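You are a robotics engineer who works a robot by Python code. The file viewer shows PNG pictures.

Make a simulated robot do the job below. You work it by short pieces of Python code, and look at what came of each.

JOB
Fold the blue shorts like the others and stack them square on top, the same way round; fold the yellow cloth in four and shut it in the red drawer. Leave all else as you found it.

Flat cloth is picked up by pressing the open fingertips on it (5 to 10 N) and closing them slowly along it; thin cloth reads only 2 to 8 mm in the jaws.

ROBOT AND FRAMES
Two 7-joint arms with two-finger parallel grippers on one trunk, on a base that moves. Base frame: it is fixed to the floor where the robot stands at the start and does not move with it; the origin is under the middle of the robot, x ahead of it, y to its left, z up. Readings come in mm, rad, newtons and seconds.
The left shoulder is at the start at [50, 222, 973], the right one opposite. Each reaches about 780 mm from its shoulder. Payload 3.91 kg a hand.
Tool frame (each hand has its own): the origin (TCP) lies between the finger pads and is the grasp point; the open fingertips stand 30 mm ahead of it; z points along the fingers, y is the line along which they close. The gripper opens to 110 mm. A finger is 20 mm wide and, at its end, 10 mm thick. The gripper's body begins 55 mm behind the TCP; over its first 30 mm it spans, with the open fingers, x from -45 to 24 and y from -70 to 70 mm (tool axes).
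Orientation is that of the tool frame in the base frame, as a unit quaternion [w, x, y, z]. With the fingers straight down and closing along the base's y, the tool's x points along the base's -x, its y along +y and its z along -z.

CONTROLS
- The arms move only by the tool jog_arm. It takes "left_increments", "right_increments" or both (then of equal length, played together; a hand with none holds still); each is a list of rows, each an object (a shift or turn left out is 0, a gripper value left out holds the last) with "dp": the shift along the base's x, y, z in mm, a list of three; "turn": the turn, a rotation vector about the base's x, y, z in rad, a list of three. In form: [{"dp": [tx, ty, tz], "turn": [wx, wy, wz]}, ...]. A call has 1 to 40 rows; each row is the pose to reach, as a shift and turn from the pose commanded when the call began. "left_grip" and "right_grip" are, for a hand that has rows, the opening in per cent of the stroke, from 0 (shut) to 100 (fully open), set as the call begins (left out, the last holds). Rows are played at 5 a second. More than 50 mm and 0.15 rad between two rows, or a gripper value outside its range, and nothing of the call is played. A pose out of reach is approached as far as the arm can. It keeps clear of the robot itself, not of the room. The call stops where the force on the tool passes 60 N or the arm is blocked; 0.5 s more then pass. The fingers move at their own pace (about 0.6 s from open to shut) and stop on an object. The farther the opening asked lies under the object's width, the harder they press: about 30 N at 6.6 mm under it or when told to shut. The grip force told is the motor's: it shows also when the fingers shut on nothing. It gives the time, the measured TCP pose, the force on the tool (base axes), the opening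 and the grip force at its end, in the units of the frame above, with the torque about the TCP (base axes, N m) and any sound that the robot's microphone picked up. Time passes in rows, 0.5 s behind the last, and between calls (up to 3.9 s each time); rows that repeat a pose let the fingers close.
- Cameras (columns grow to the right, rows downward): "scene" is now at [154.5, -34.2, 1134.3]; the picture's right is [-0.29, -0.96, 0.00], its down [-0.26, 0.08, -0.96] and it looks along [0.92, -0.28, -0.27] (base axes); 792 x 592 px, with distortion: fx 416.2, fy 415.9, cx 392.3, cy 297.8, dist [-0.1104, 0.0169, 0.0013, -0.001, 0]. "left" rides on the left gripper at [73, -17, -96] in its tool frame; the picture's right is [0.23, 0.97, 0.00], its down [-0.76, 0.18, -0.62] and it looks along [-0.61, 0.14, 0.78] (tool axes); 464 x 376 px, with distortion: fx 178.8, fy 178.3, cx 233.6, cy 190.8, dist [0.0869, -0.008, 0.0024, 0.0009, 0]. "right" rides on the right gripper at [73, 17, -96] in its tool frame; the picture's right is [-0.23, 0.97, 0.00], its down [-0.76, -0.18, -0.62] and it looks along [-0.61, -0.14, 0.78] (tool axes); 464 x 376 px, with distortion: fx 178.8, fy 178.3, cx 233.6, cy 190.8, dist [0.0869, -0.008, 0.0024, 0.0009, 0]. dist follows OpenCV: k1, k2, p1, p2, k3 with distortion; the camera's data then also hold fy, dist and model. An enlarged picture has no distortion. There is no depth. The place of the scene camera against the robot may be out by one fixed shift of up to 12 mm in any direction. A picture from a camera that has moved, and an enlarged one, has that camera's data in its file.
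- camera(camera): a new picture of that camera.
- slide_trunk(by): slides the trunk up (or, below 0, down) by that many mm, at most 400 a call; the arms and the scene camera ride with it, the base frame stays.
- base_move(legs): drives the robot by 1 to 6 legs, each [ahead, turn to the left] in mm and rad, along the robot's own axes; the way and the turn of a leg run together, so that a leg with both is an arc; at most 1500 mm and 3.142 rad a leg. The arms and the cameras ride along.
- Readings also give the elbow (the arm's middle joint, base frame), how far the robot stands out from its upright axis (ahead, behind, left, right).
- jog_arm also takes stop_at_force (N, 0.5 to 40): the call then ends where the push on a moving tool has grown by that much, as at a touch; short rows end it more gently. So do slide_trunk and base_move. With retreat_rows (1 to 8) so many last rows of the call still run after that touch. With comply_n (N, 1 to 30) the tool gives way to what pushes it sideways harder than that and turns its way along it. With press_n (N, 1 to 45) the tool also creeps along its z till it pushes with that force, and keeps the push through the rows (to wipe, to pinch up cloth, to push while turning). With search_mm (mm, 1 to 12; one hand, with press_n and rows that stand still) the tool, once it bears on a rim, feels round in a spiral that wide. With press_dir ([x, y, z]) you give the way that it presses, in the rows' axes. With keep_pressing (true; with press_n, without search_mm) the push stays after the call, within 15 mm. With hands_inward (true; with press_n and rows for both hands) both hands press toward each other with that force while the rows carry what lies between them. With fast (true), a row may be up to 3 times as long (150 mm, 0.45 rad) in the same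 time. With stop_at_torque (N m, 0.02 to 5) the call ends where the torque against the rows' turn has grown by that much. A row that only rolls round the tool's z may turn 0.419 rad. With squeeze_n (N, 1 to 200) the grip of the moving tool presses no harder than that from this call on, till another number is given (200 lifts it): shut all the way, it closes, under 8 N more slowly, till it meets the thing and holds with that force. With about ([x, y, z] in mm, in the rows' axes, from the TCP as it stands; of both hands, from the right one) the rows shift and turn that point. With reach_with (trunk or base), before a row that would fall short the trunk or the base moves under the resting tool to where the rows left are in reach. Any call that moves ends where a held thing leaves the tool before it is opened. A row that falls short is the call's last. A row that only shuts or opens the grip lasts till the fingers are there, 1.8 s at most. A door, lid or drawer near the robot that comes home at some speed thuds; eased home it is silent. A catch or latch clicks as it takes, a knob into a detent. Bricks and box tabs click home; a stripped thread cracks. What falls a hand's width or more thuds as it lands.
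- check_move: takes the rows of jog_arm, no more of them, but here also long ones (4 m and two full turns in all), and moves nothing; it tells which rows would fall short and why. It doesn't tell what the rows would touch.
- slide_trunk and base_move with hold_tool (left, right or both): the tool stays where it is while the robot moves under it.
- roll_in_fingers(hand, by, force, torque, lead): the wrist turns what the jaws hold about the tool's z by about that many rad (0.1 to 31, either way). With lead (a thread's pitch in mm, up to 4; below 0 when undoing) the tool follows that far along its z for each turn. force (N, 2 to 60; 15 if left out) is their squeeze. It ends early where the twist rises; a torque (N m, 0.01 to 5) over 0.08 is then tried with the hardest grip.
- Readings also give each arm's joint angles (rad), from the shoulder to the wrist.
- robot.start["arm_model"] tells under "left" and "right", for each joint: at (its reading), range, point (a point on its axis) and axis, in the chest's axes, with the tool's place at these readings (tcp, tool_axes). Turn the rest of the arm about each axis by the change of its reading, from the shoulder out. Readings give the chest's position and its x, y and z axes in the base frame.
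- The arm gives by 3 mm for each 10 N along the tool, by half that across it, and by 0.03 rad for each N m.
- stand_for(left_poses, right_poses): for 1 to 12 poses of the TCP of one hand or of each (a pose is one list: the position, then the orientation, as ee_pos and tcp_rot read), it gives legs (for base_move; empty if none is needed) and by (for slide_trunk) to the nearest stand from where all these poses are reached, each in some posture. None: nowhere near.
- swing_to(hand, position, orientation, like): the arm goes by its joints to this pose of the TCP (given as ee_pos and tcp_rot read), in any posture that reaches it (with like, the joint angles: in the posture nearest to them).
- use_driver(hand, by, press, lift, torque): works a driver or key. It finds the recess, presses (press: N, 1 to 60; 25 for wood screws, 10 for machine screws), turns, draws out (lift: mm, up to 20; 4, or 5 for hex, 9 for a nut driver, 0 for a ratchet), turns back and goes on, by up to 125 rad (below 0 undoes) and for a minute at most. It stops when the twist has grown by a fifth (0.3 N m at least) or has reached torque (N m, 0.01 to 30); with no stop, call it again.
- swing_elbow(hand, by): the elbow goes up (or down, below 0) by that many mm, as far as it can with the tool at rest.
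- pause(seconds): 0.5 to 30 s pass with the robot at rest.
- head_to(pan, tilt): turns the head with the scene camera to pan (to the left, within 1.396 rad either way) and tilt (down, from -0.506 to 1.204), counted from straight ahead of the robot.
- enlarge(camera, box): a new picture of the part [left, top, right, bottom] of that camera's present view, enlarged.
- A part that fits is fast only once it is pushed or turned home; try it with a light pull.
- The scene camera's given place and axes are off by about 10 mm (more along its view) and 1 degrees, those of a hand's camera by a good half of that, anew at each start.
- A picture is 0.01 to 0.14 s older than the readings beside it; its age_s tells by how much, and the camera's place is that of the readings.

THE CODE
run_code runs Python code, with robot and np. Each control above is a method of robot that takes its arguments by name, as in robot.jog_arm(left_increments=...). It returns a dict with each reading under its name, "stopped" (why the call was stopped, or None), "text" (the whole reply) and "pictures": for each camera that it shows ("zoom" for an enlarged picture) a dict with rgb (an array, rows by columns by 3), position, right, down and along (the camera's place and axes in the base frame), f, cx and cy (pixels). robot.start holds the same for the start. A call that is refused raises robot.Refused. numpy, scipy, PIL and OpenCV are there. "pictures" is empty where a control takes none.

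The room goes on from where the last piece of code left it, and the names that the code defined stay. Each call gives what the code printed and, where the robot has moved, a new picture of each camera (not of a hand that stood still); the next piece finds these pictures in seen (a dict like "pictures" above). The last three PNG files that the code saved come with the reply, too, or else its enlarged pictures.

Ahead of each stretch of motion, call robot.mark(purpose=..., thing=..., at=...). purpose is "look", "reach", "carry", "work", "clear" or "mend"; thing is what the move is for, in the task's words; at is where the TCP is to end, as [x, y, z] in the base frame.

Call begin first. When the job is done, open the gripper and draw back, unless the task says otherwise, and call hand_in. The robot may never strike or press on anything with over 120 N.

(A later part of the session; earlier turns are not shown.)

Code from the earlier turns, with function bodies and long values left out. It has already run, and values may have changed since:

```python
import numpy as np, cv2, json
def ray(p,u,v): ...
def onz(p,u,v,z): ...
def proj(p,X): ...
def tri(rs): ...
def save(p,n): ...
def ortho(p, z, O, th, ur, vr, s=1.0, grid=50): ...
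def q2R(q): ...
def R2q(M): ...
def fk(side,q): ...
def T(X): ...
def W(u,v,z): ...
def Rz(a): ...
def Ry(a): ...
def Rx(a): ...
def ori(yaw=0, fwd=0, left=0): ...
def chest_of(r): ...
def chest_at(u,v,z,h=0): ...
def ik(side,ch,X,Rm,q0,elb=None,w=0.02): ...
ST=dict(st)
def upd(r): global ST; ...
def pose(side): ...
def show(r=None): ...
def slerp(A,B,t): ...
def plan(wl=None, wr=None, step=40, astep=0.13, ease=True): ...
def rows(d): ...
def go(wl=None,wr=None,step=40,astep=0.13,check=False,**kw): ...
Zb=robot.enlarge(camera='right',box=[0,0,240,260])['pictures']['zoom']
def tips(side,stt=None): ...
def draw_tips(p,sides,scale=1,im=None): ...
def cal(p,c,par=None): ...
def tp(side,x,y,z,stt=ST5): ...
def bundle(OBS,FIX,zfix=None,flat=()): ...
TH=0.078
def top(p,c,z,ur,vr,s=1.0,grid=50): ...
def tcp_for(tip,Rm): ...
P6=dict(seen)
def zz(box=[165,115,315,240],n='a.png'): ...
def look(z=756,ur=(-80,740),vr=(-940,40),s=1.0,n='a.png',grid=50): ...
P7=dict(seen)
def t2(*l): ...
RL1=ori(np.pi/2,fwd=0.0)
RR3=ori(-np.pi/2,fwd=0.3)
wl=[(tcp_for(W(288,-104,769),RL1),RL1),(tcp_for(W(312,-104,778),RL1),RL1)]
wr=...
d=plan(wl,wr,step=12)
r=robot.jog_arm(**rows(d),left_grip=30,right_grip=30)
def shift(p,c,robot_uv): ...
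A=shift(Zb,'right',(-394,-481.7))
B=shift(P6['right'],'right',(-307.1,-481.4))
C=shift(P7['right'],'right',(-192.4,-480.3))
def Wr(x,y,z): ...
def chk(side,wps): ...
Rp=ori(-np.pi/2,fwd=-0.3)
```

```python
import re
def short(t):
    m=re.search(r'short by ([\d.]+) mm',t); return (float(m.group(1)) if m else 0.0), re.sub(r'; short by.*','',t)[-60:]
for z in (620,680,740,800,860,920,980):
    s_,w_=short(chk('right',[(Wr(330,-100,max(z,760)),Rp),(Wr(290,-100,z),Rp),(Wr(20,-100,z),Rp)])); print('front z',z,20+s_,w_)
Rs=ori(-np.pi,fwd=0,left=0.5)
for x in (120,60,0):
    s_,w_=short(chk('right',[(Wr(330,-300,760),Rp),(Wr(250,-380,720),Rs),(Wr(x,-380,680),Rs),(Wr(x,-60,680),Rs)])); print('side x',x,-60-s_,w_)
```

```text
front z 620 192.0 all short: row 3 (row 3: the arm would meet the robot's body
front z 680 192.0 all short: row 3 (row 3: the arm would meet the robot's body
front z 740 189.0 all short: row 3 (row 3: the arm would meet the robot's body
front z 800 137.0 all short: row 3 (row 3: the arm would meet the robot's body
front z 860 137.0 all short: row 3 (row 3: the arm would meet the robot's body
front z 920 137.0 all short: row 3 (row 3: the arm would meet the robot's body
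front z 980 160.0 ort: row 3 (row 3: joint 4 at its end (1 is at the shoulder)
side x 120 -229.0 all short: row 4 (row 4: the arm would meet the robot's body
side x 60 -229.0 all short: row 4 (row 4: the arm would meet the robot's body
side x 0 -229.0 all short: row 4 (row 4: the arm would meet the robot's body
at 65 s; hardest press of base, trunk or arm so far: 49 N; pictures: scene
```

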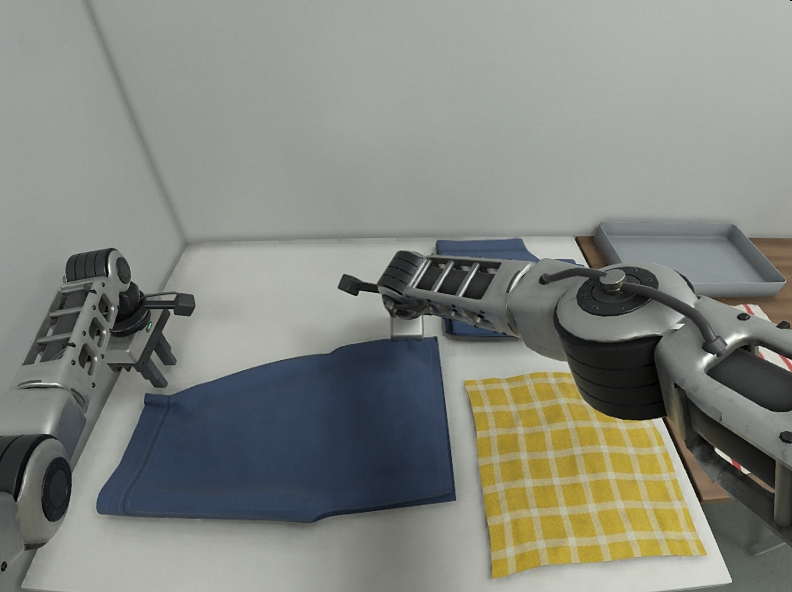

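```python
ch=chest_of(ST)
VF=-330
RLf=ori(0,fwd=0.0); RRf=ori(-np.pi,fwd=0.25)
qL=np.array(ST['left_joint angles']); qR=np.array(ST['right_joint angles'])
for u in (120,48):
    q,e,a_,p=ik('left',ch,tcp_for(W(u,VF,757),RLf),RLf,qL); print('L',q,round(e,1),p[3].round(0))
for f in (0.15,0.25,0.3):
    Rr=ori(-np.pi,fwd=f); q,e,a_,p=ik('right',ch,tcp_for(W(266,VF,757),Rr),Rr,qR+[0,0,0,0,0,0,1.2]); print('R',f,q,round(e,1),p[3].round(0),p[5].round(0))
RLm=ori(np.pi/4);RRm=ori(-2.3,fwd=0.4)
wl=[(tcp_for(W(225,-205,830),RLm),RLm),(tcp_for(W(125,VF+8,800),ori(0.1)),ori(0.1)),(tcp_for(W(120,VF,772),RLf),RLf)]
wr=[(tcp_for(W(380,-500,840),RRm),RRm),(tcp_for(W(340,-490,850),ori(-3.0,fwd=.27)),ori(-3.0,fwd=.27)),(tcp_for(W(335,-480,850),RRf),RRf)]
go(wl,wr,check=True)
k=rows({'left':wl+[(tcp_for(W(120,VF,757),RLf),RLf),(tcp_for(W(48,VF,757),RLf),RLf),(tcp_for(W(48,VF,757),RLf),RLf)],'right':wr+[wr[-1],(tcp_for(W(266,VF,800),RRf),RRf),(tcp_for(W(266,VF,755),RRf),RRf)]})
print(robot.check_move(**k)['text'])
```

```text
L [ 0.14  0.43 -0.65  1.85  0.42 -1.69  0.71] 0.0 [-104. -149.  962.]
L [-0.03  0.53 -0.72  2.06  0.37 -1.66  0.84] 0.0 [-151. -121.  970.]
R 0.15 [ 0.98 -0.37 -1.57  0.59 -2.22  1.13  1.09] 23.1 [  66. -579. 1083.] [ 217. -355.  982.]
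R 0.25 [ 0.95 -0.37 -1.57  0.63 -2.36  1.11  1.18] 16.1 [  61. -579. 1076.] [ 201. -348.  975.]
R 0.3 [ 0.93 -0.37 -1.57  0.65 -2.43  1.11  1.22] 13.1 [  58. -579. 1072.] [ 193. -345.  971.]
15 rows: every row is in reach
right hand would fall short: row 5, 6 (row 5: joint 2 at its end (1 is at the shoulder); short by 7.0 mm and 0.0 rad; the last pose is in reach with the trunk moved by -150.0 mm; with reach_with the robot looks for a place from which the rows are in reach)
at 65 s; hardest press of base, trunk or arm so far: 49 N; pictures: scene
```

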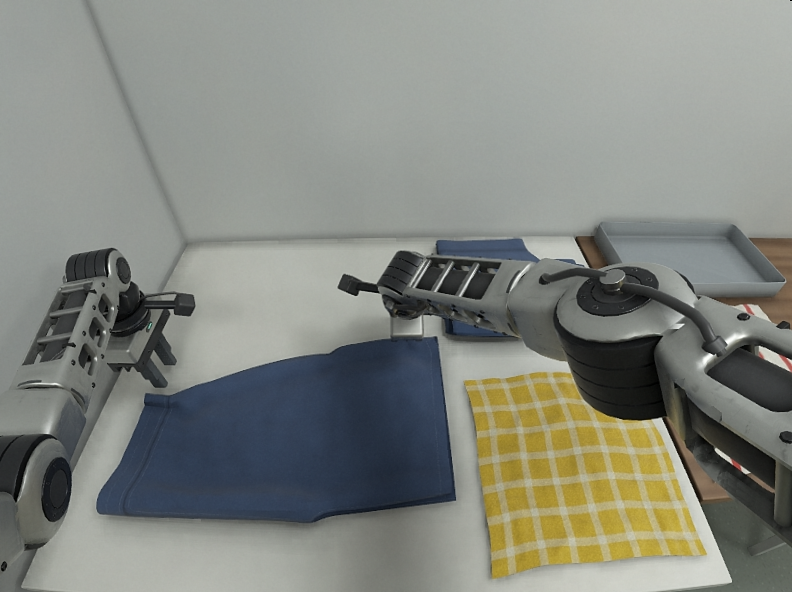

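```python
for cz in (1233,1180,1140):
  c=chest_at(-207,-484,cz)
  for (uu,vv) in ((266,-355),(262,-345)):
    for f in (0.1,0.25):
        Rr=ori(-np.pi,fwd=f); q,e,a_,p=ik('right',c,tcp_for(W(uu,vv,757),Rr),Rr,[1.0,-.3,-1.6,.7,-2.2,1.1,1.1]); print(cz,uu,vv,'R',f,q,round(e,1),p[3].round(0),p[5].round(0))
  q,e,a_,p=ik('left',c,tcp_for(W(48,-355,757),RLf),RLf,qL); print('   L',q,round(e,1),p[3].round(0))
```

```text
1233 266 -355 R 0.1 [ 1.   -0.37 -1.57  0.52 -2.13  1.15  1.01] 12.4 [  70. -580. 1086.] [ 234. -368.  980.]
1233 266 -355 R 0.25 [ 0.95 -0.37 -1.58  0.59 -2.33  1.11  1.15] 0.7 [  63. -580. 1077.] [ 211. -356.  970.]
1233 262 -345 R 0.1 [ 0.99 -0.37 -1.57  0.55 -2.15  1.15  1.04] 16.3 [  69. -580. 1085.] [ 228. -362.  981.]
1233 262 -345 R 0.25 [ 0.95 -0.37 -1.57  0.61 -2.36  1.12  1.17] 5.1 [  62. -580. 1075.] [ 204. -351.  972.]
   L [ 0.    0.47 -0.77  2.04  0.34 -1.69  0.87] 0.0 [-142. -138.  962.]
1180 266 -355 R 0.1 [ 1.08 -0.37 -1.53  0.61 -2.1   1.27  1.04] 0.0 [  83. -581. 1054.] [ 244. -355.  976.]
1180 266 -355 R 0.25 [ 1.08 -0.28 -1.61  0.84 -2.24  1.25  1.25] 0.0 [  90. -605. 1046.] [ 212. -355.  970.]
1180 262 -345 R 0.1 [ 1.09 -0.37 -1.57  0.62 -2.07  1.26  1.07] 3.6 [  83. -580. 1056.] [ 237. -349.  977.]
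1180 262 -345 R 0.25 [ 1.07 -0.31 -1.62  0.8  -2.24  1.24  1.25] 0.0 [  86. -595. 1047.] [ 208. -345.  970.]
   L [ 0.06  0.49 -0.76  2.19  0.41 -1.86  0.93] 0.0 [-127. -135.  912.]
1140 266 -355 R 0.1 [ 1.15 -0.3  -1.51  0.77 -2.08  1.37  1.11] 0.0 [  97. -598. 1028.] [ 244. -355.  976.]
1140 266 -355 R 0.25 [ 1.14 -0.24 -1.58  0.97 -2.21  1.34  1.29] 0.0 [ 102. -617. 1022.] [ 212. -355.  970.]
1140 262 -345 R 0.1 [ 1.15 -0.34 -1.51  0.73 -2.08  1.37  1.11] 0.0 [  93. -588. 1029.] [ 240. -345.  976.]
1140 262 -345 R 0.25 [ 1.14 -0.27 -1.58  0.94 -2.22  1.34  1.29] 0.0 [  99. -607. 1022.] [ 208. -345.  970.]
   L [ 0.16  0.51 -0.78  2.29  0.52 -1.98  1.02] 0.0 [-101. -128.  879.]
at 65 s; hardest press of base, trunk or arm so far: 49 N; pictures: none, as the robot has not moved
```

```python
for x,z in ((150,720),(150,660),(170,660),(200,520),(150,560),(200,400),(260,400)):
    t=chk('right',[(Wr(330,-100,760),Rp),(Wr(x,-100,z),Rp)]); print(x,z,t[30:330]); print()
```

```text
150 720 ow 2 (row 2: the arm would meet the robot's body; short by 39.0 mm and 0.0 rad; the last pose is in reach with the trunk moved by -150.0 mm; with reach_with the robot looks for a place from which the rows are in reach)

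150 660 ow 2 (row 2: the arm would meet the robot's body; short by 48.0 mm and 0.0 rad; the last pose is in reach with the trunk moved by -250.0 mm; with reach_with the robot looks for a place from which the rows are in reach)

170 660 ow 2 (row 2: the arm would meet the robot's body; short by 25.0 mm and 0.0 rad; the last pose is in reach with the trunk moved by -250.0 mm; with reach_with the robot looks for a place from which the rows are in reach)

200 520 ow 2 (row 2: the arm would meet the robot's body; short by 68.0 mm and 0.0 rad; no clear posture reaches the last pose from here; it does with the base -100.0 mm ahead and 0.0 to the left and the trunk moved by -150.0; with reach_with the robot looks for a place from which the rows are in reach)

150 560 ow 2 (row 2: the arm would meet the robot's body; short by 62.0 mm and 0.0 rad; no clear posture reaches the last pose from here; it does with the base -100.0 mm ahead and 0.0 to the left and the trunk moved by -150.0; with reach_with the robot looks for a place from which the rows are in reach)

200 400 ow 2 (row 2: the arm is stretched; short by 147.0 mm and 0.0 rad; no clear posture reaches the last pose from here; it does with the base 600.0 mm ahead and 0.0 to the left and the trunk moved by -300.0; with reach_with the robot looks for a place from which the rows are in reach)

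260 400 ow 2 (row 2: the arm is stretched; short by 164.0 mm and 0.0 rad; no clear posture reaches the last pose from here; it does with the base -100.0 mm ahead and 0.0 to the left and the trunk moved by -300.0; with reach_with the robot looks for a place from which the rows are in reach)
at 65 s; hardest press of base, trunk or arm so far: 49 N; pictures: scene
```

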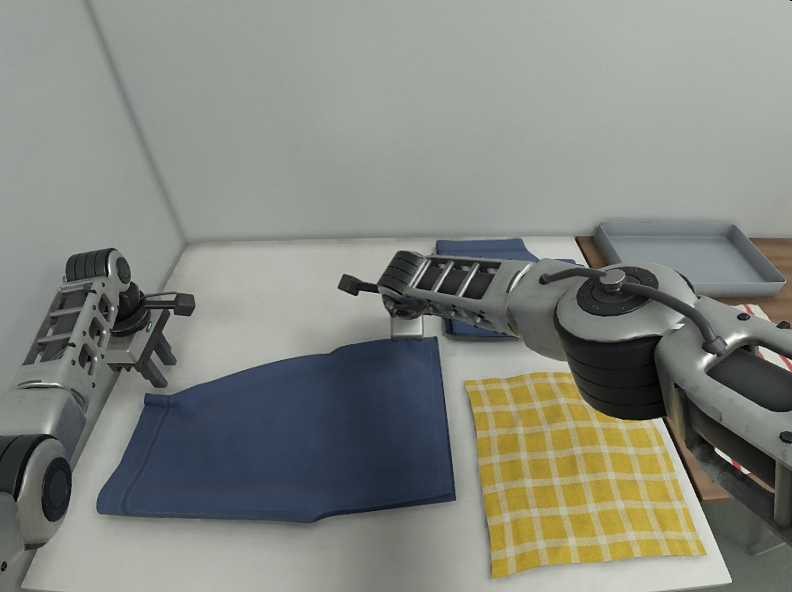

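```python
RRf=ori(-np.pi,fwd=0.18)
robot.mark(purpose='reach',thing='blue shorts, middle of the centre fold',at=[float(x) for x in tcp_for(W(120,VF,757),RLf)])
wl=[(tcp_for(W(250,-175,850),ori(1.05)),ori(1.05)),(tcp_for(W(135,VF+15,850),ori(0.15)),ori(0.15)),(tcp_for(W(120,VF,830),RLf),RLf)]
wr=[(tcp_for(W(390,-505,850),ori(-2.1,fwd=.42)),ori(-2.1,fwd=.42)),(tcp_for(W(335,-490,885),ori(-3.0,fwd=.22)),ori(-3.0,fwd=.22)),(tcp_for(W(325,-480,885),RRf),RRf)]
go(wl,wr,check=True)
r=go(wl,wr,astep=0.145,left_grip=73,right_grip=73)
if not r['stopped']:
    r=robot.slide_trunk(by=-53); show(r)
look(ur=(-20,460),vr=(-640,0),s=1.5)
```

```text
15 rows: every row is in reach
stopped: None t 68.6
left tcp [ 119.1 -329.4  860.2] z [ 0.01  0.   -1.  ] x [-1.   -0.   -0.01] F [ 0.8 -1.5 -1.5] w 80.2 gf 0.1 elb [ -59. -109.  997.] q [ 0.34  0.58 -0.8   2.05  0.66 -1.81  0.94]
right tcp [ 319.7 -480.3  915.1] z [ 0.18  0.   -0.98] x [0.98 0.   0.18] F [-2.1 -1.  -1.2] w 79.8 gf 0.1 elb [ 135. -712. 1189.] q [ 1.44  0.08 -1.84  1.13 -1.74  1.18  1.12]
robot [-206.9 -484.  1233.4] h -0.001 out [610.0, 290.0, 450.0, 300.0]
  | left joints allow a turn about the tool's z of: [4.363, -2.443] | right joints allow a turn about the tool's z of: [1.92, -4.014] | hardest press of base, trunk or arm so far: 49 N | stops so far: 1
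stopped: None t 69.8
left tcp [ 119.3 -329.6  807.5] z [ 0.01  0.   -1.  ] x [-1.   -0.   -0.01] F [ 0.1 -1.9 -2.6] w 80.2 gf 0.1 elb [ -59. -109.  943.] q [ 0.34  0.58 -0.79  2.05  0.66 -1.81  0.94]
right tcp [ 319.6 -481.   862.9] z [ 0.18  0.   -0.98] x [0.98 0.   0.18] F [-1.3 -0.2  1.1] w 79.8 gf 0.1 elb [ 136. -712. 1137.] q [ 1.44  0.09 -1.84  1.14 -1.74  1.18  1.12]
robot [-206.9 -484.  1180. ] h -0.001 out [610.0, 290.0, 450.0, 300.0]
  | hardest press of base, trunk or arm so far: 49 N | stops so far: 1
at 70 s; hardest press of base, trunk or arm so far: 49 N; pictures: scene, right, left, a.png
```

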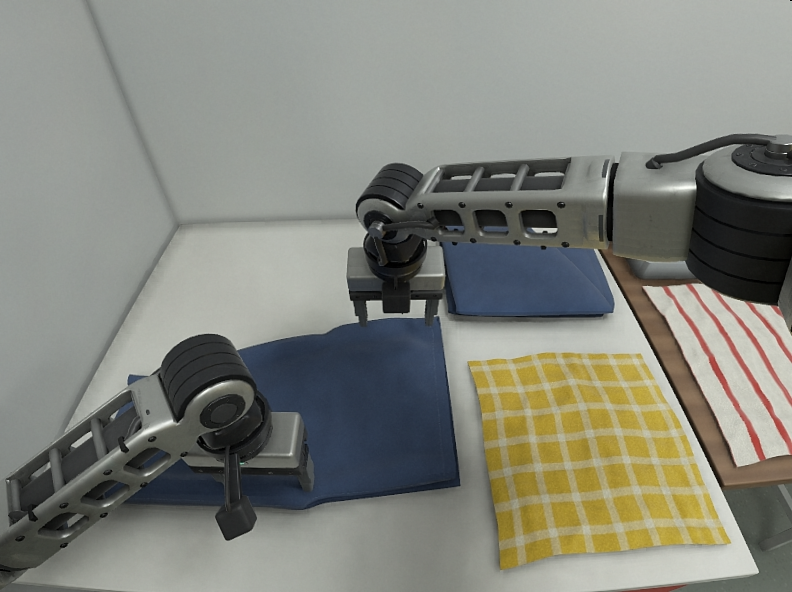

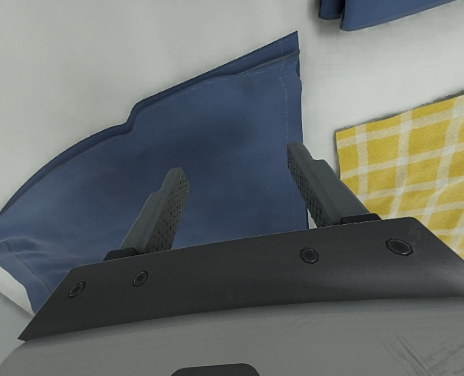

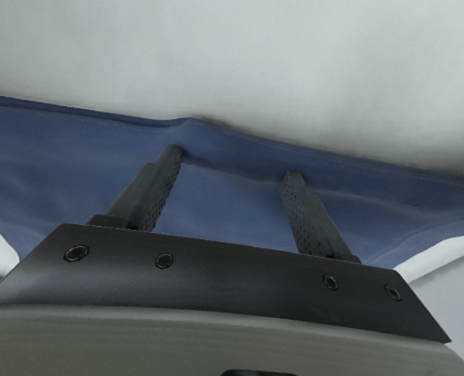

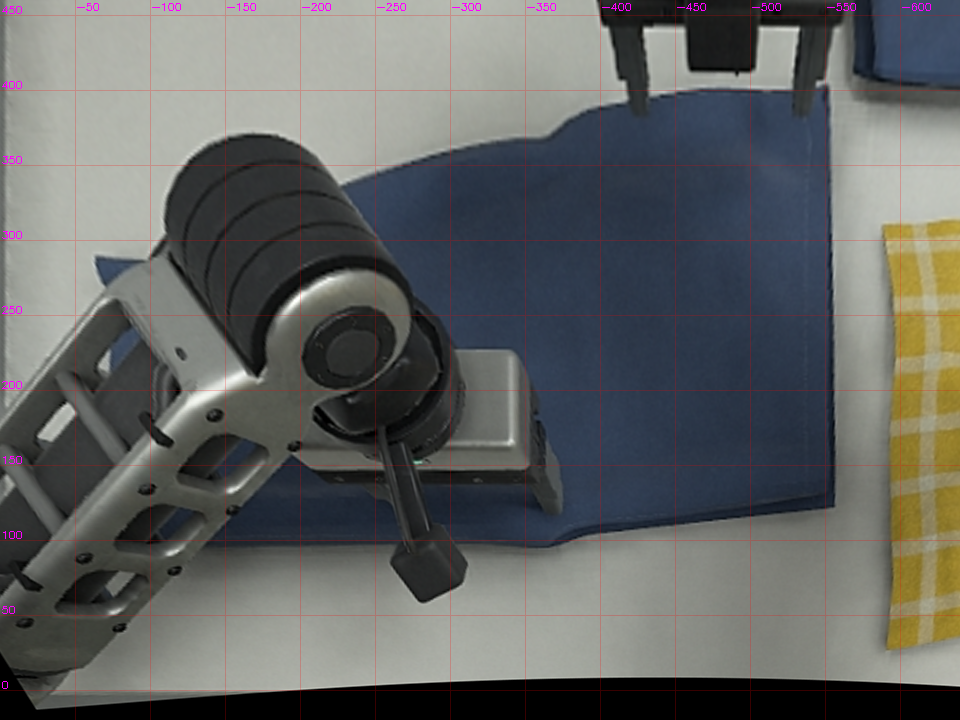

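```python
r=go([(tcp_for(W(120,VF,765),RLf),RLf)],None,step=15)
hold=[{'dp':[0,0,0]}]*7
r=robot.jog_arm(left_increments=hold,press_n=6); show(r)
print(T(tips('left').mean(1)).round(1))
```

```text
stopped: None t 71.1
left tcp [ 120.9 -329.6  795.1] z [-0.   -0.01 -1.  ] x [-1.  0.  0.] F [ 2.5 -2.3 -0.7] w 80.2 gf 0.1 elb [ -61. -109.  942.] q [ 0.33  0.58 -0.8   2.01  0.66 -1.78  0.92]
right tcp [ 319.4 -481.   862.2] z [ 0.18  0.   -0.98] x [0.98 0.   0.18] F [-1.3 -0.2  1. ] w 79.8 gf 0.2 elb [ 136. -712. 1136.] q [ 1.44  0.09 -1.84  1.14 -1.74  1.18  1.12]
robot [-206.9 -484.  1180. ] h -0.001 out [610.0, 290.0, 440.0, 300.0]
  | left joints allow a turn about the tool's z of: [4.363, -2.618] | hardest press of base, trunk or arm so far: 49 N | stops so far: 1
stopped: None t 72.8
left tcp [ 121.3 -330.5  785.2] z [-0. -0. -1.] x [-1.  0.  0.] F [ 1.2 -1.9  5.1] w 80.2 gf 0.0 elb [ -64. -111.  940.] q [ 0.32  0.58 -0.81  1.98  0.64 -1.74  0.91]
right tcp [ 319.1 -481.   862.1] z [ 0.18  0.   -0.98] x [0.98 0.   0.18] F [-1.3 -0.1  1.3] w 79.8 gf 0.0 elb [ 136. -712. 1136.] q [ 1.44  0.08 -1.84  1.14 -1.74  1.18  1.12]
robot [-206.9 -483.9 1180.1] h -0.001 out [610.0, 290.0, 440.0, 300.0]
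  | left_mean force: [0.19, -2.11, 2.02] | right_mean force: [-1.37, -0.3, 1.13] | left joints allow a turn about the tool's z of: [4.363, -2.618] | hardest press of base, trunk or arm so far: 49 N | stops so far: 1
[[ 121.4 -285.5  755. ]
 [ 121.1 -375.7  755.4]]
at 73 s; hardest press of base, trunk or arm so far: 49 N; pictures: scene, left
```

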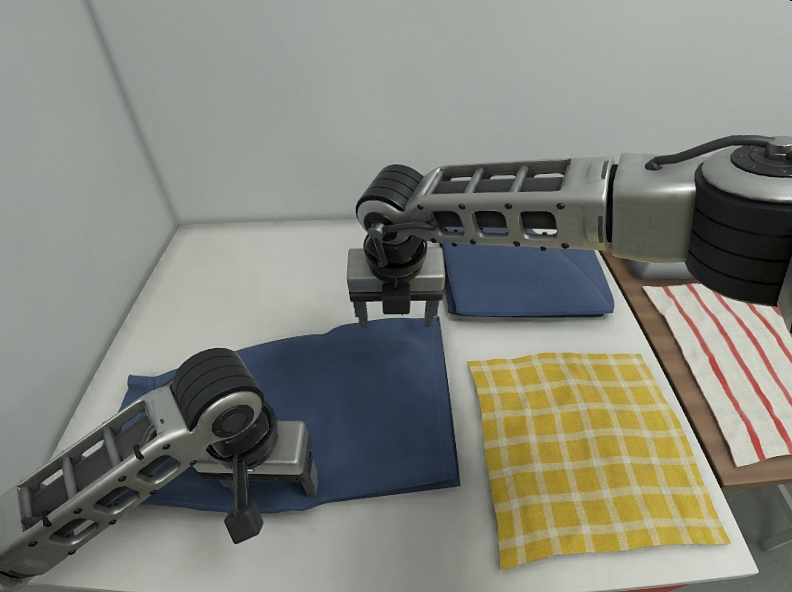

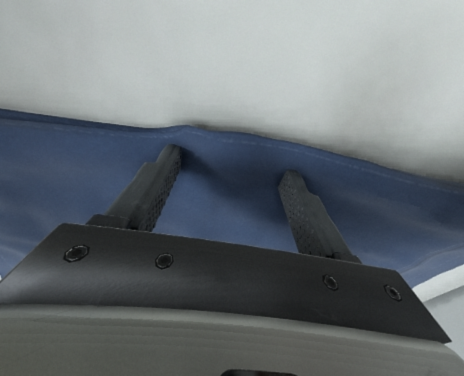

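```python
robot.mark(purpose='work',thing='blue shorts, slide them into reach',at=[float(x) for x in tcp_for(W(48,-354,755),RLf)])
r=robot.swing_elbow(hand='left',by=-32); show(r)
pl,Ml=pose('left')
wl=[(pl+Rz(TH)@[-73,-23,-0.5],Ml)]
wr=[(tcp_for(W(272,-372,812),RRf),RRf)]
go(wl,wr,step=14,check=True)
r=go(wl,wr,step=14)
look(ur=(-20,460),vr=(-640,0),s=1.5)
```

```text
stopped: None t 73.7
left tcp [ 121.3 -330.3  785.1] z [-0. -0. -1.] x [-1.  0.  0.] F [ 1.3 -1.4  6.5] w 80.2 gf 0.1 elb [ -97. -153.  909.] q [ 0.16  0.41 -0.58  1.98  0.45 -1.86  0.71]
right tcp [ 319.1 -481.   862.3] z [ 0.18  0.   -0.98] x [0.98 0.   0.18] F [-1.4 -0.2  1. ] w 79.8 gf 0.1 elb [ 136. -712. 1136.] q [ 1.44  0.09 -1.84  1.14 -1.74  1.18  1.12]
robot [-206.9 -484.  1180. ] h -0.001 out [610.0, 290.0, 400.0, 300.0]
  | hardest press of base, trunk or arm so far: 49 N | stops so far: 1
9 rows: every row is in reach
stopped: None t 75.8
left tcp [  50.  -352.8  785. ] z [ 0.01 -0.   -1.  ] x [-1.    0.   -0.01] F [ 2.3 -1.3  7.5] w 80.2 gf 0.0 elb [-145. -151.  903.] q [-0.01  0.42 -0.67  2.18  0.34 -1.88  0.83]
right tcp [ 266.7 -371.5  841.2] z [ 0.18 -0.   -0.98] x [0.98 0.   0.18] F [-1.7 -2.7 -0.2] w 79.8 gf 0.1 elb [ 120. -622. 1116.] q [ 1.36 -0.22 -1.86  0.96 -1.78  1.21  1.28]
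robot [-206.9 -483.9 1180. ] h -0.001 out [550.0, 290.0, 400.0, 290.0]
  | left joints allow a turn about the tool's z of: [5.061, -1.222] | right joints allow a turn about the tool's z of: [1.745, -4.189] | hardest press of base, trunk or arm so far: 49 N | stops so far: 1
at 76 s; hardest press of base, trunk or arm so far: 49 N; pictures: scene, right, left, a.png
```

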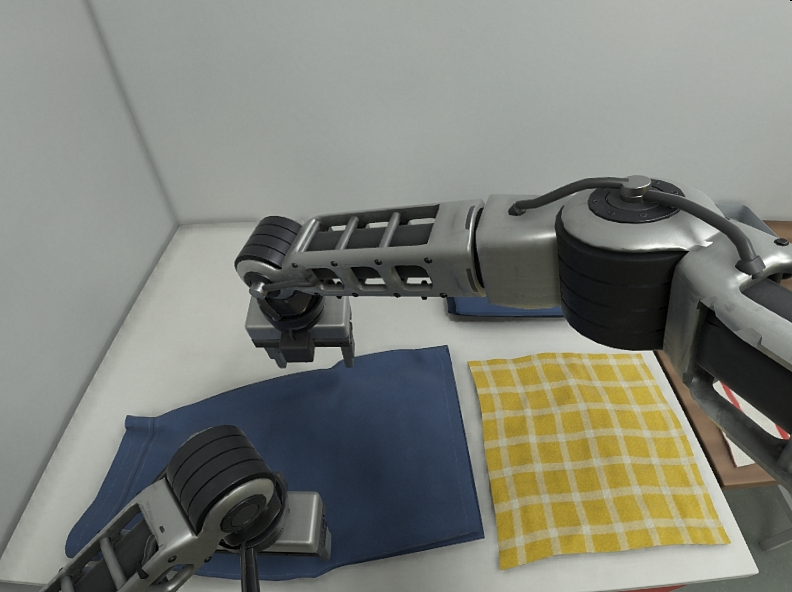

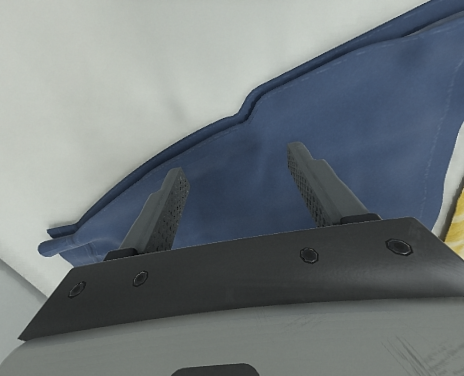

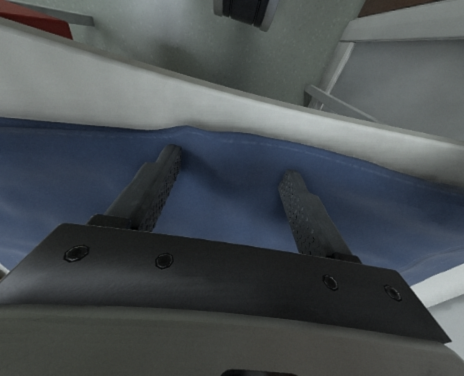

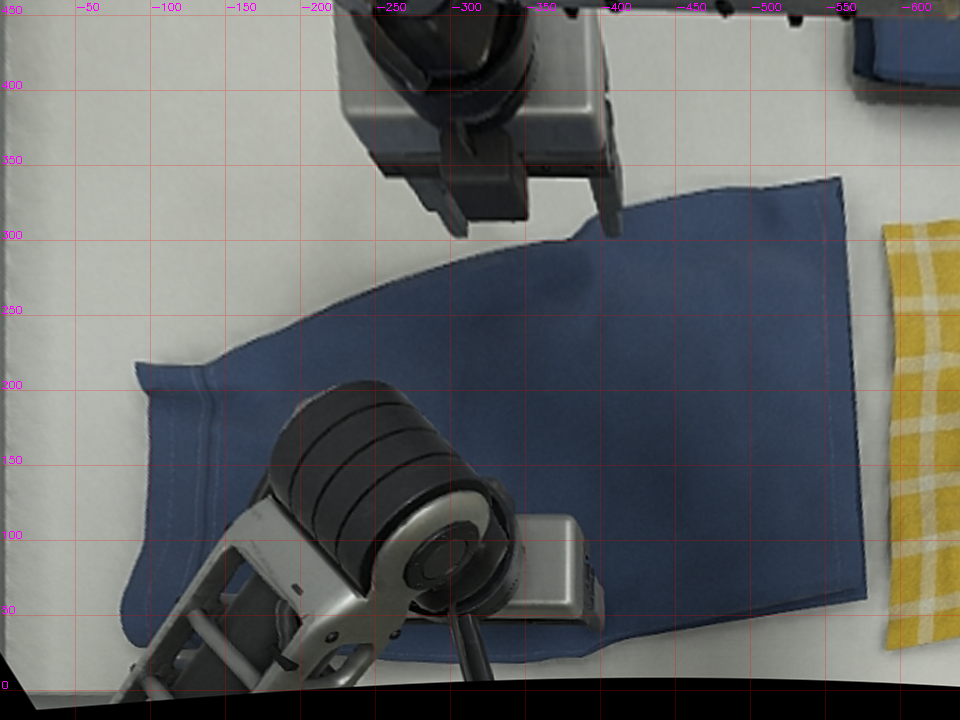

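```python
RRf=ori(-np.pi+0.035,fwd=0.17)
wr=[(tcp_for(W(260,-347,790),RRf),RRf),(tcp_for(W(260,-347,765),RRf),RRf)]
go(None,wr+[(tcp_for(W(260,-347,754),RRf),RRf)],step=15,check=True)
robot.mark(purpose='reach',thing='blue shorts, middle of the outer seam',at=[float(x) for x in tcp_for(W(260,-347,755),RRf)])
r=go(None,wr,step=15)
hold=[{'dp':[0,0,0]}]*8
r=robot.jog_arm(left_increments=hold,right_increments=hold,press_n=7); show(r)
for s in ('left','right'): print(s,T(tips(s).mean(1)).round(1))
```

```text
6 rows: every row is in reach
stopped: None t 77.2
left tcp [  50.  -352.8  785. ] z [ 0.01 -0.   -1.  ] x [-1.    0.   -0.01] F [ 2.3 -1.5  7.4] w 80.2 gf 0.2 elb [-145. -151.  903.] q [-0.01  0.42 -0.67  2.18  0.34 -1.88  0.83]
right tcp [ 254.8 -346.9  794.2] z [ 0.17 -0.   -0.99] x [0.98 0.04 0.17] F [-1.5 -1.5 -0.4] w 79.8 gf 0.1 elb [  97. -584. 1086.] q [ 1.24 -0.36 -1.9   0.74 -1.81  1.14  1.19]
robot [-206.9 -483.9 1180. ] h -0.001 out [540.0, 290.0, 400.0, 290.0]
  | right joints allow a turn about the tool's z of: [1.745, -4.189] | hardest press of base, trunk or arm so far: 49 N | stops so far: 1
stopped: None t 78.9
left tcp [  49.8 -352.9  785. ] z [ 0.01 -0.   -1.  ] x [-1.    0.   -0.01] F [ 2.5 -1.9  7.2] w 80.2 gf 0.1 elb [-145. -150.  903.] q [-0.01  0.42 -0.67  2.18  0.34 -1.88  0.82]
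right tcp [ 256.8 -346.8  785.1] z [ 0.17  0.   -0.99] x [0.98 0.04 0.17] F [-1.8 -2.5  4.6] w 79.8 gf 0.0 elb [  92. -580. 1080.] q [ 1.22 -0.38 -1.9   0.69 -1.81  1.12  1.16]
robot [-206.9 -484.  1180. ] h -0.001 out [550.0, 290.0, 400.0, 290.0]
  | left_mean force: [2.51, -1.58, 7.08] | right_mean force: [-1.6, -1.62, 1.55] | left joints allow a turn about the tool's z of: [5.061, -1.222] | right joints allow a turn about the tool's z of: [1.92, -4.189] | hardest press of base, trunk or arm so far: 49 N | stops so far: 1
left [[  50.1 -307.9  754.8]
 [  49.9 -398.1  755.2]]
right [[ 263.5 -391.6  755.8]
 [ 260.3 -301.9  755.3]]
at 79 s; hardest press of base, trunk or arm so far: 49 N; pictures: scene, right
```

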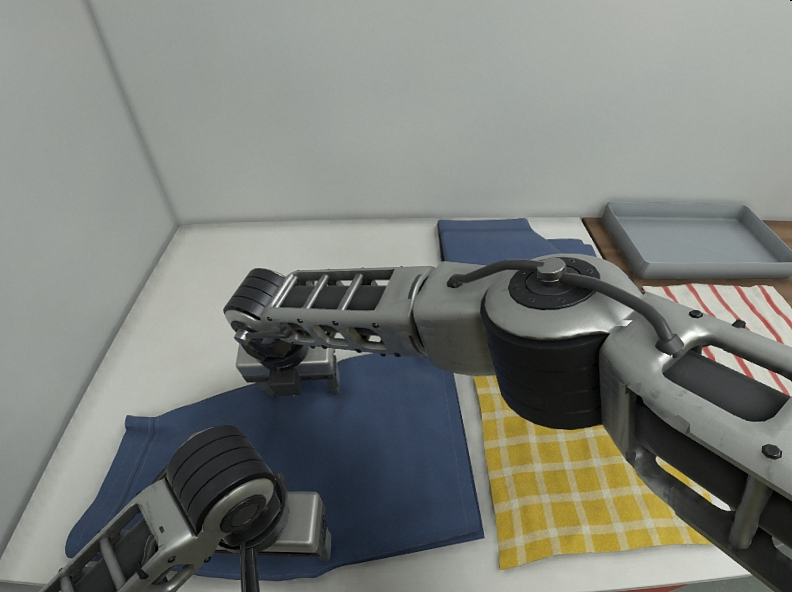

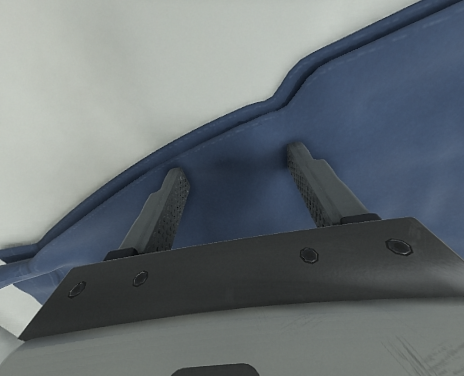

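```python
robot.mark(purpose='work',thing='blue shorts, pinch up the cross fold',at=[float(x) for x in ST['right_ee_pos']])
hold=[{'dp':[0,0,0]}]*3
r=robot.jog_arm(left_increments=hold,right_increments=hold,press_n=7.5); upd(r); print(r['left_wrist_force'],r['right_wrist_force'])
hold=[{'dp':[0,0,0]}]*10
r=robot.jog_arm(left_increments=hold,right_increments=hold,press_n=7.5,left_grip=0,right_grip=0,squeeze_n=25); show(r)
zz([140,70,330,250],'c.png')
```

```text
[2.8, -1.7, 7.0] [-2.9, -3.3, 7.2]
stopped: None t 83.9
left tcp [  48.8 -353.7  785.3] z [ 0.01 -0.   -1.  ] x [-1.   -0.   -0.01] F [ 3.3 -2.6  7.4] w 12.3 gf 22.0 elb [-145. -151.  903.] q [-0.01  0.42 -0.67  2.18  0.33 -1.88  0.83]
right tcp [ 257.2 -347.2  784.9] z [ 0.17 -0.   -0.99] x [0.99 0.03 0.17] F [-3.9 -2.1  7.1] w 13.4 gf 22.8 elb [  92. -578. 1079.] q [ 1.21 -0.38 -1.9   0.67 -1.8   1.13  1.15]
robot [-206.9 -484.  1180. ] h -0.001 out [550.0, 290.0, 400.0, 290.0]
  | left_mean force: [3.46, -2.26, 7.4] | right_mean force: [-3.38, -2.45, 7.23] | left joints allow a turn about the tool's z of: [5.061, -1.222] | right joints allow a turn about the tool's z of: [1.92, -4.189] | hardest press of base, trunk or arm so far: 49 N | stops so far: 1
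at 84 s; hardest press of base, trunk or arm so far: 49 N; pictures: scene, right, left, c.png
```

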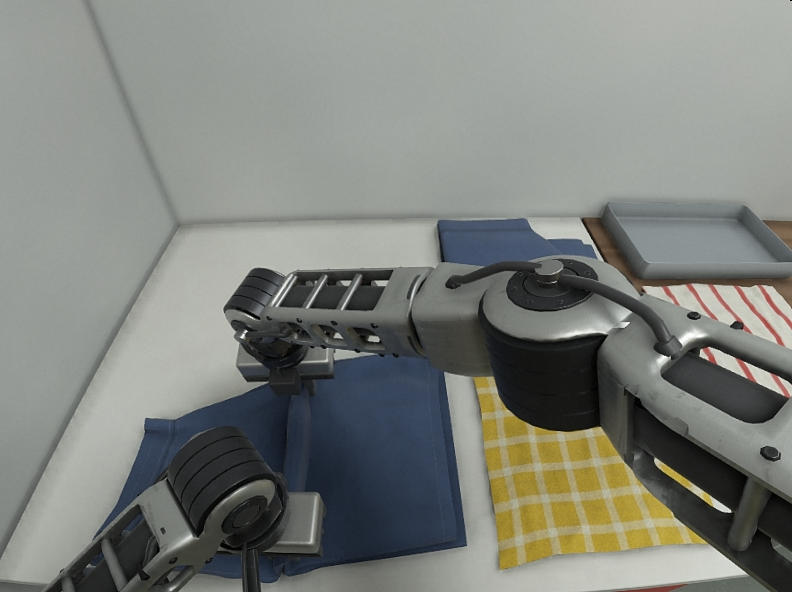

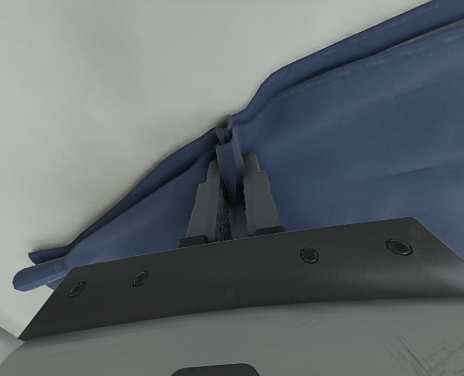

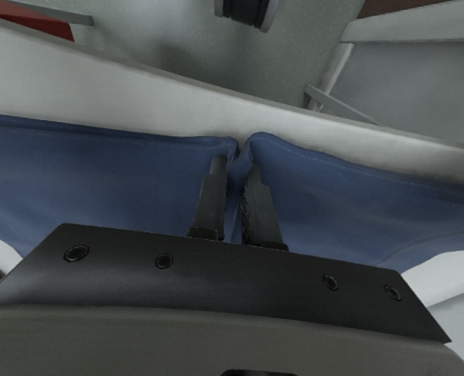

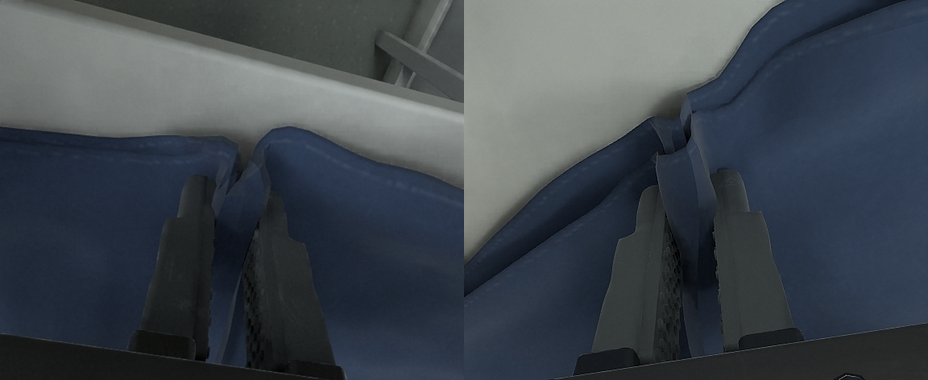

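```python
G0={s:pose(s) for s in ('left','right')}
tip0={s:G0[s][0]+G0[s][1][:,2]*30 for s in G0}
C0=(tip0['left']+tip0['right'])/2; print(T(C0),np.linalg.norm(tip0['left']-tip0['right']))
def pair(u,v,z,psi,fwd=0,untilt=0):
    out=[]
    for s in ('left','right'):
        M=G0[s][1]
        if untilt and s=='right': M=Rz(TH)@Ry(untilt)@Rz(-TH)@M
        M=Rz(TH)@Ry(-fwd)@Rz(-TH)@Rz(psi)@M
        tip=W(u,v,z)+Rz(psi)@(tip0[s]-C0)
        out.append((tip-M[:,2]*30,M))
    return out
def gop(ps,**kw):
    l=[pair(*p) for p in ps]; return go([a for a,b in l],[b for a,b in l],**kw)
gop([(178,-380,828,-0.05)],step=15,check=True)
robot.mark(purpose='carry',thing='blue shorts, lift by the cross fold',at=[float(x) for x in pair(178,-380,828,-0.05)[1][0]])
r=gop([(178,-380,828,-0.05)],step=15,squeeze_n=200)
zz([120,50,350,250],'c.png')
```

```text
[ 155.59 -350.54  755.31] 213.27907912431857
6 rows: every row is in reach
stopped: None t 85.6
left tcp [  70.5 -376.6  854. ] z [-0. -0. -1.] x [-1.    0.05  0.  ] F [ 0.7 -1.2 -2. ] w 12.2 gf 20.8 elb [ -43. -135.  935.] q [ 0.39  0.49 -0.9   2.24  0.68 -2.01  1.13]
right tcp [ 279.7 -381.9  854.8] z [ 0.17 -0.01 -0.99] x [ 0.99 -0.01  0.17] F [-3.3  0.1 -3.4] w 6.2 gf 30.1 elb [ 124. -627. 1123.] q [ 1.39 -0.2  -1.83  0.96 -1.76  1.23  1.25]
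robot [-206.9 -483.9 1179.8] h -0.001 out [570.0, 290.0, 420.0, 290.0]
  | left joints allow a turn about the tool's z of: [4.538, -1.745] | right joints allow a turn about the tool's z of: [1.745, -4.189] | hardest press of base, trunk or arm so far: 49 N | stops so far: 1
at 86 s; hardest press of base, trunk or arm so far: 49 N; pictures: scene, right, left, c.png
```

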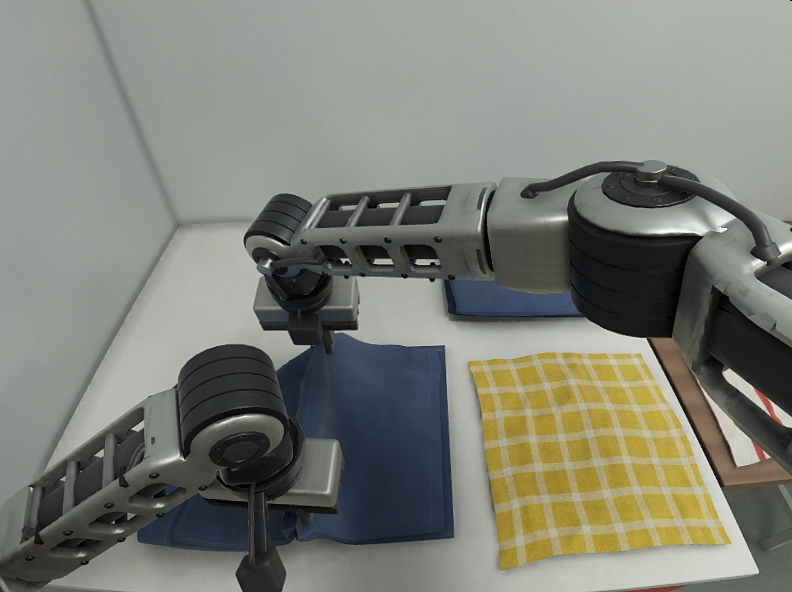

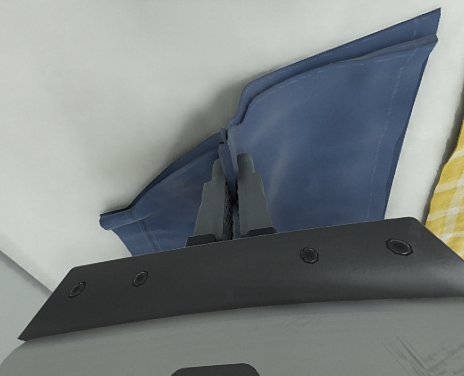

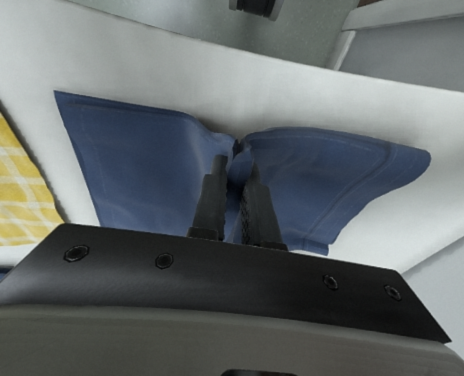

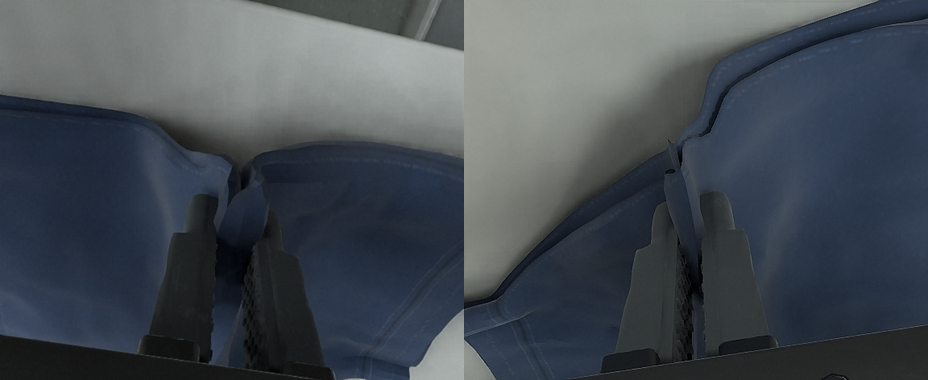

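```python
PSI=-np.pi/2-0.033+0.02
def pair(u,v,z,psi,fwd=0,untilt=0,h=0):
    out=[]
    for s in ('left','right'):
        M=G0[s][1]
        if untilt and s=='right': M=Rz(TH)@Ry(untilt)@Rz(-TH)@M
        M=Rz(TH+h)@Ry(-fwd)@Rz(-TH-h)@Rz(psi)@M
        tip=W(u,v,z)+Rz(psi)@(tip0[s]-C0)
        out.append((tip-M[:,2]*30,M))
    return out
path=[(222,-425,880,-0.28,0),(290,-470,945,-0.75,0.08),(365,-490,1005,-1.25,0.22,0.04),(410,-490,1045,PSI,0.45,0.1)]
ch=chest_of(ST); q={s:np.array(ST[s+'_joint angles']) for s in ('left','right')}
l=[pair(*p) for p in path]; d=plan([a for a,b in l],[b for a,b in l],step=25,astep=0.09)
for i in range(len(d['left'])):
    o=[]
    for s in q:
        q[s],e,a_,p=ik(s,ch,*d[s][i],q[s]); o+=[round(e,1),p[3].round(0),q[s][[1,5,6]]]
    if i%2: print(i,*o)
print(robot.check_move(**rows(d))['text'])
```

```text
1 0.0 [   8. -131.  969.] [ 0.51 -1.98  1.14] 0.0 [ 132. -654. 1140.] [-0.11  1.28  1.31]
3 0.0 [  42. -140.  995.] [ 0.48 -1.98  1.07] 0.0 [ 137. -678. 1156.] [-0.03  1.33  1.35]
5 0.0 [  61. -144. 1014.] [ 0.46 -1.98  0.88] 0.0 [ 139. -698. 1169.] [0.04 1.36 1.47]
7 0.0 [  76. -148. 1034.] [ 0.45 -1.97  0.68] 0.0 [ 139. -716. 1181.] [0.1  1.39 1.58]
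9 0.0 [  89. -152. 1054.] [ 0.43 -1.96  0.47] 0.0 [ 138. -730. 1192.] [0.15 1.42 1.68]
11 0.0 [ 102. -157. 1076.] [ 0.42 -1.92  0.22] 0.0 [ 136. -741. 1201.] [0.19 1.44 1.81]
13 0.0 [ 111. -163. 1098.] [ 0.4  -1.88 -0.04] 0.0 [ 134. -750. 1210.] [0.22 1.45 1.93]
15 0.0 [ 120. -171. 1119.] [ 0.37 -1.82 -0.3 ] 0.0 [ 132. -757. 1218.] [0.24 1.47 2.05]
17 0.0 [ 124. -175. 1133.] [ 0.35 -1.75 -0.48] 0.0 [ 128. -773. 1225.] [0.3  1.42 2.23]
19 0.0 [ 127. -179. 1145.] [ 0.34 -1.66 -0.66] 0.0 [ 123. -787. 1230.] [0.34 1.39 2.4 ]
every row is in reach
at 86 s; hardest press of base, trunk or arm so far: 49 N; pictures: scene
```

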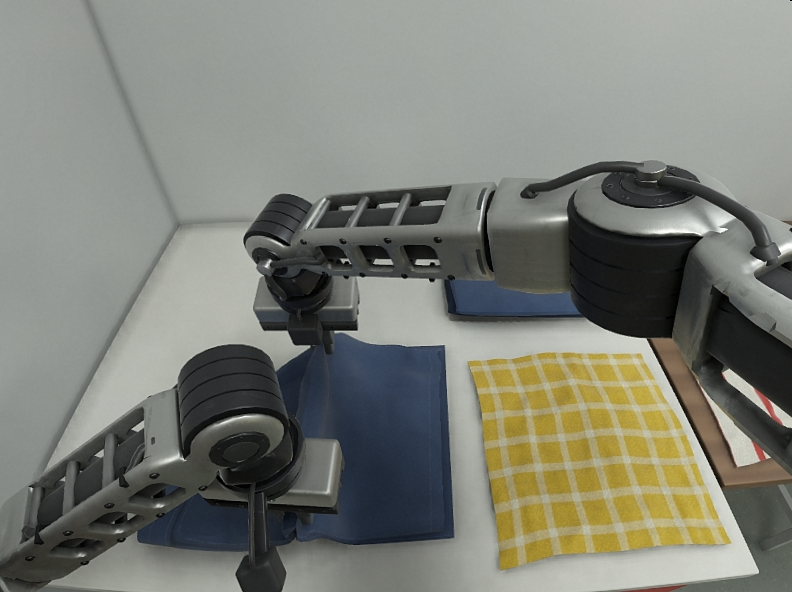

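```python
robot.mark(purpose='carry',thing='blue shorts, lift and turn like the stack',at=[float(x) for x in pair(*path[-1])[1][0]])
r=gop(path,step=25,astep=0.09)
save(robot.enlarge(camera='scene',box=[230,130,570,420])['pictures']['zoom'],'a.png')
zz([90,0,380,250],'c.png')
```

```text
stopped: None t 90.7
left tcp [ 394.7 -384.2 1071.6] z [ 0.43 -0.01 -0.9 ] x [0.02 1.   0.  ] F [-0.2 -3.1 -4.8] w 9.9 gf 29.7 elb [ 126. -172. 1178.] q [ 1.54  0.37 -1.31  1.3   1.13 -1.52 -0.7 ]
right tcp [ 399.8 -594.2 1071.6] z [ 0.43 -0.06 -0.9 ] x [-0.01 -1.    0.07] F [-2.4 -0.5 -2.3] w 6.2 gf 30.5 elb [ 121. -793. 1232.] q [ 1.76  0.36 -1.67  1.26 -1.78  1.37  2.48]
robot [-206.9 -483.9 1180.2] h -0.001 out [640.0, 290.0, 380.0, 380.0]
  | left joints allow a turn about the tool's z of: [2.269, -4.538] | right joints allow a turn about the tool's z of: [0.524, -5.411] | hardest press of base, trunk or arm so far: 49 N | stops so far: 1
at 91 s; hardest press of base, trunk or arm so far: 49 N; pictures: scene, right, left, a.png, c.png
```

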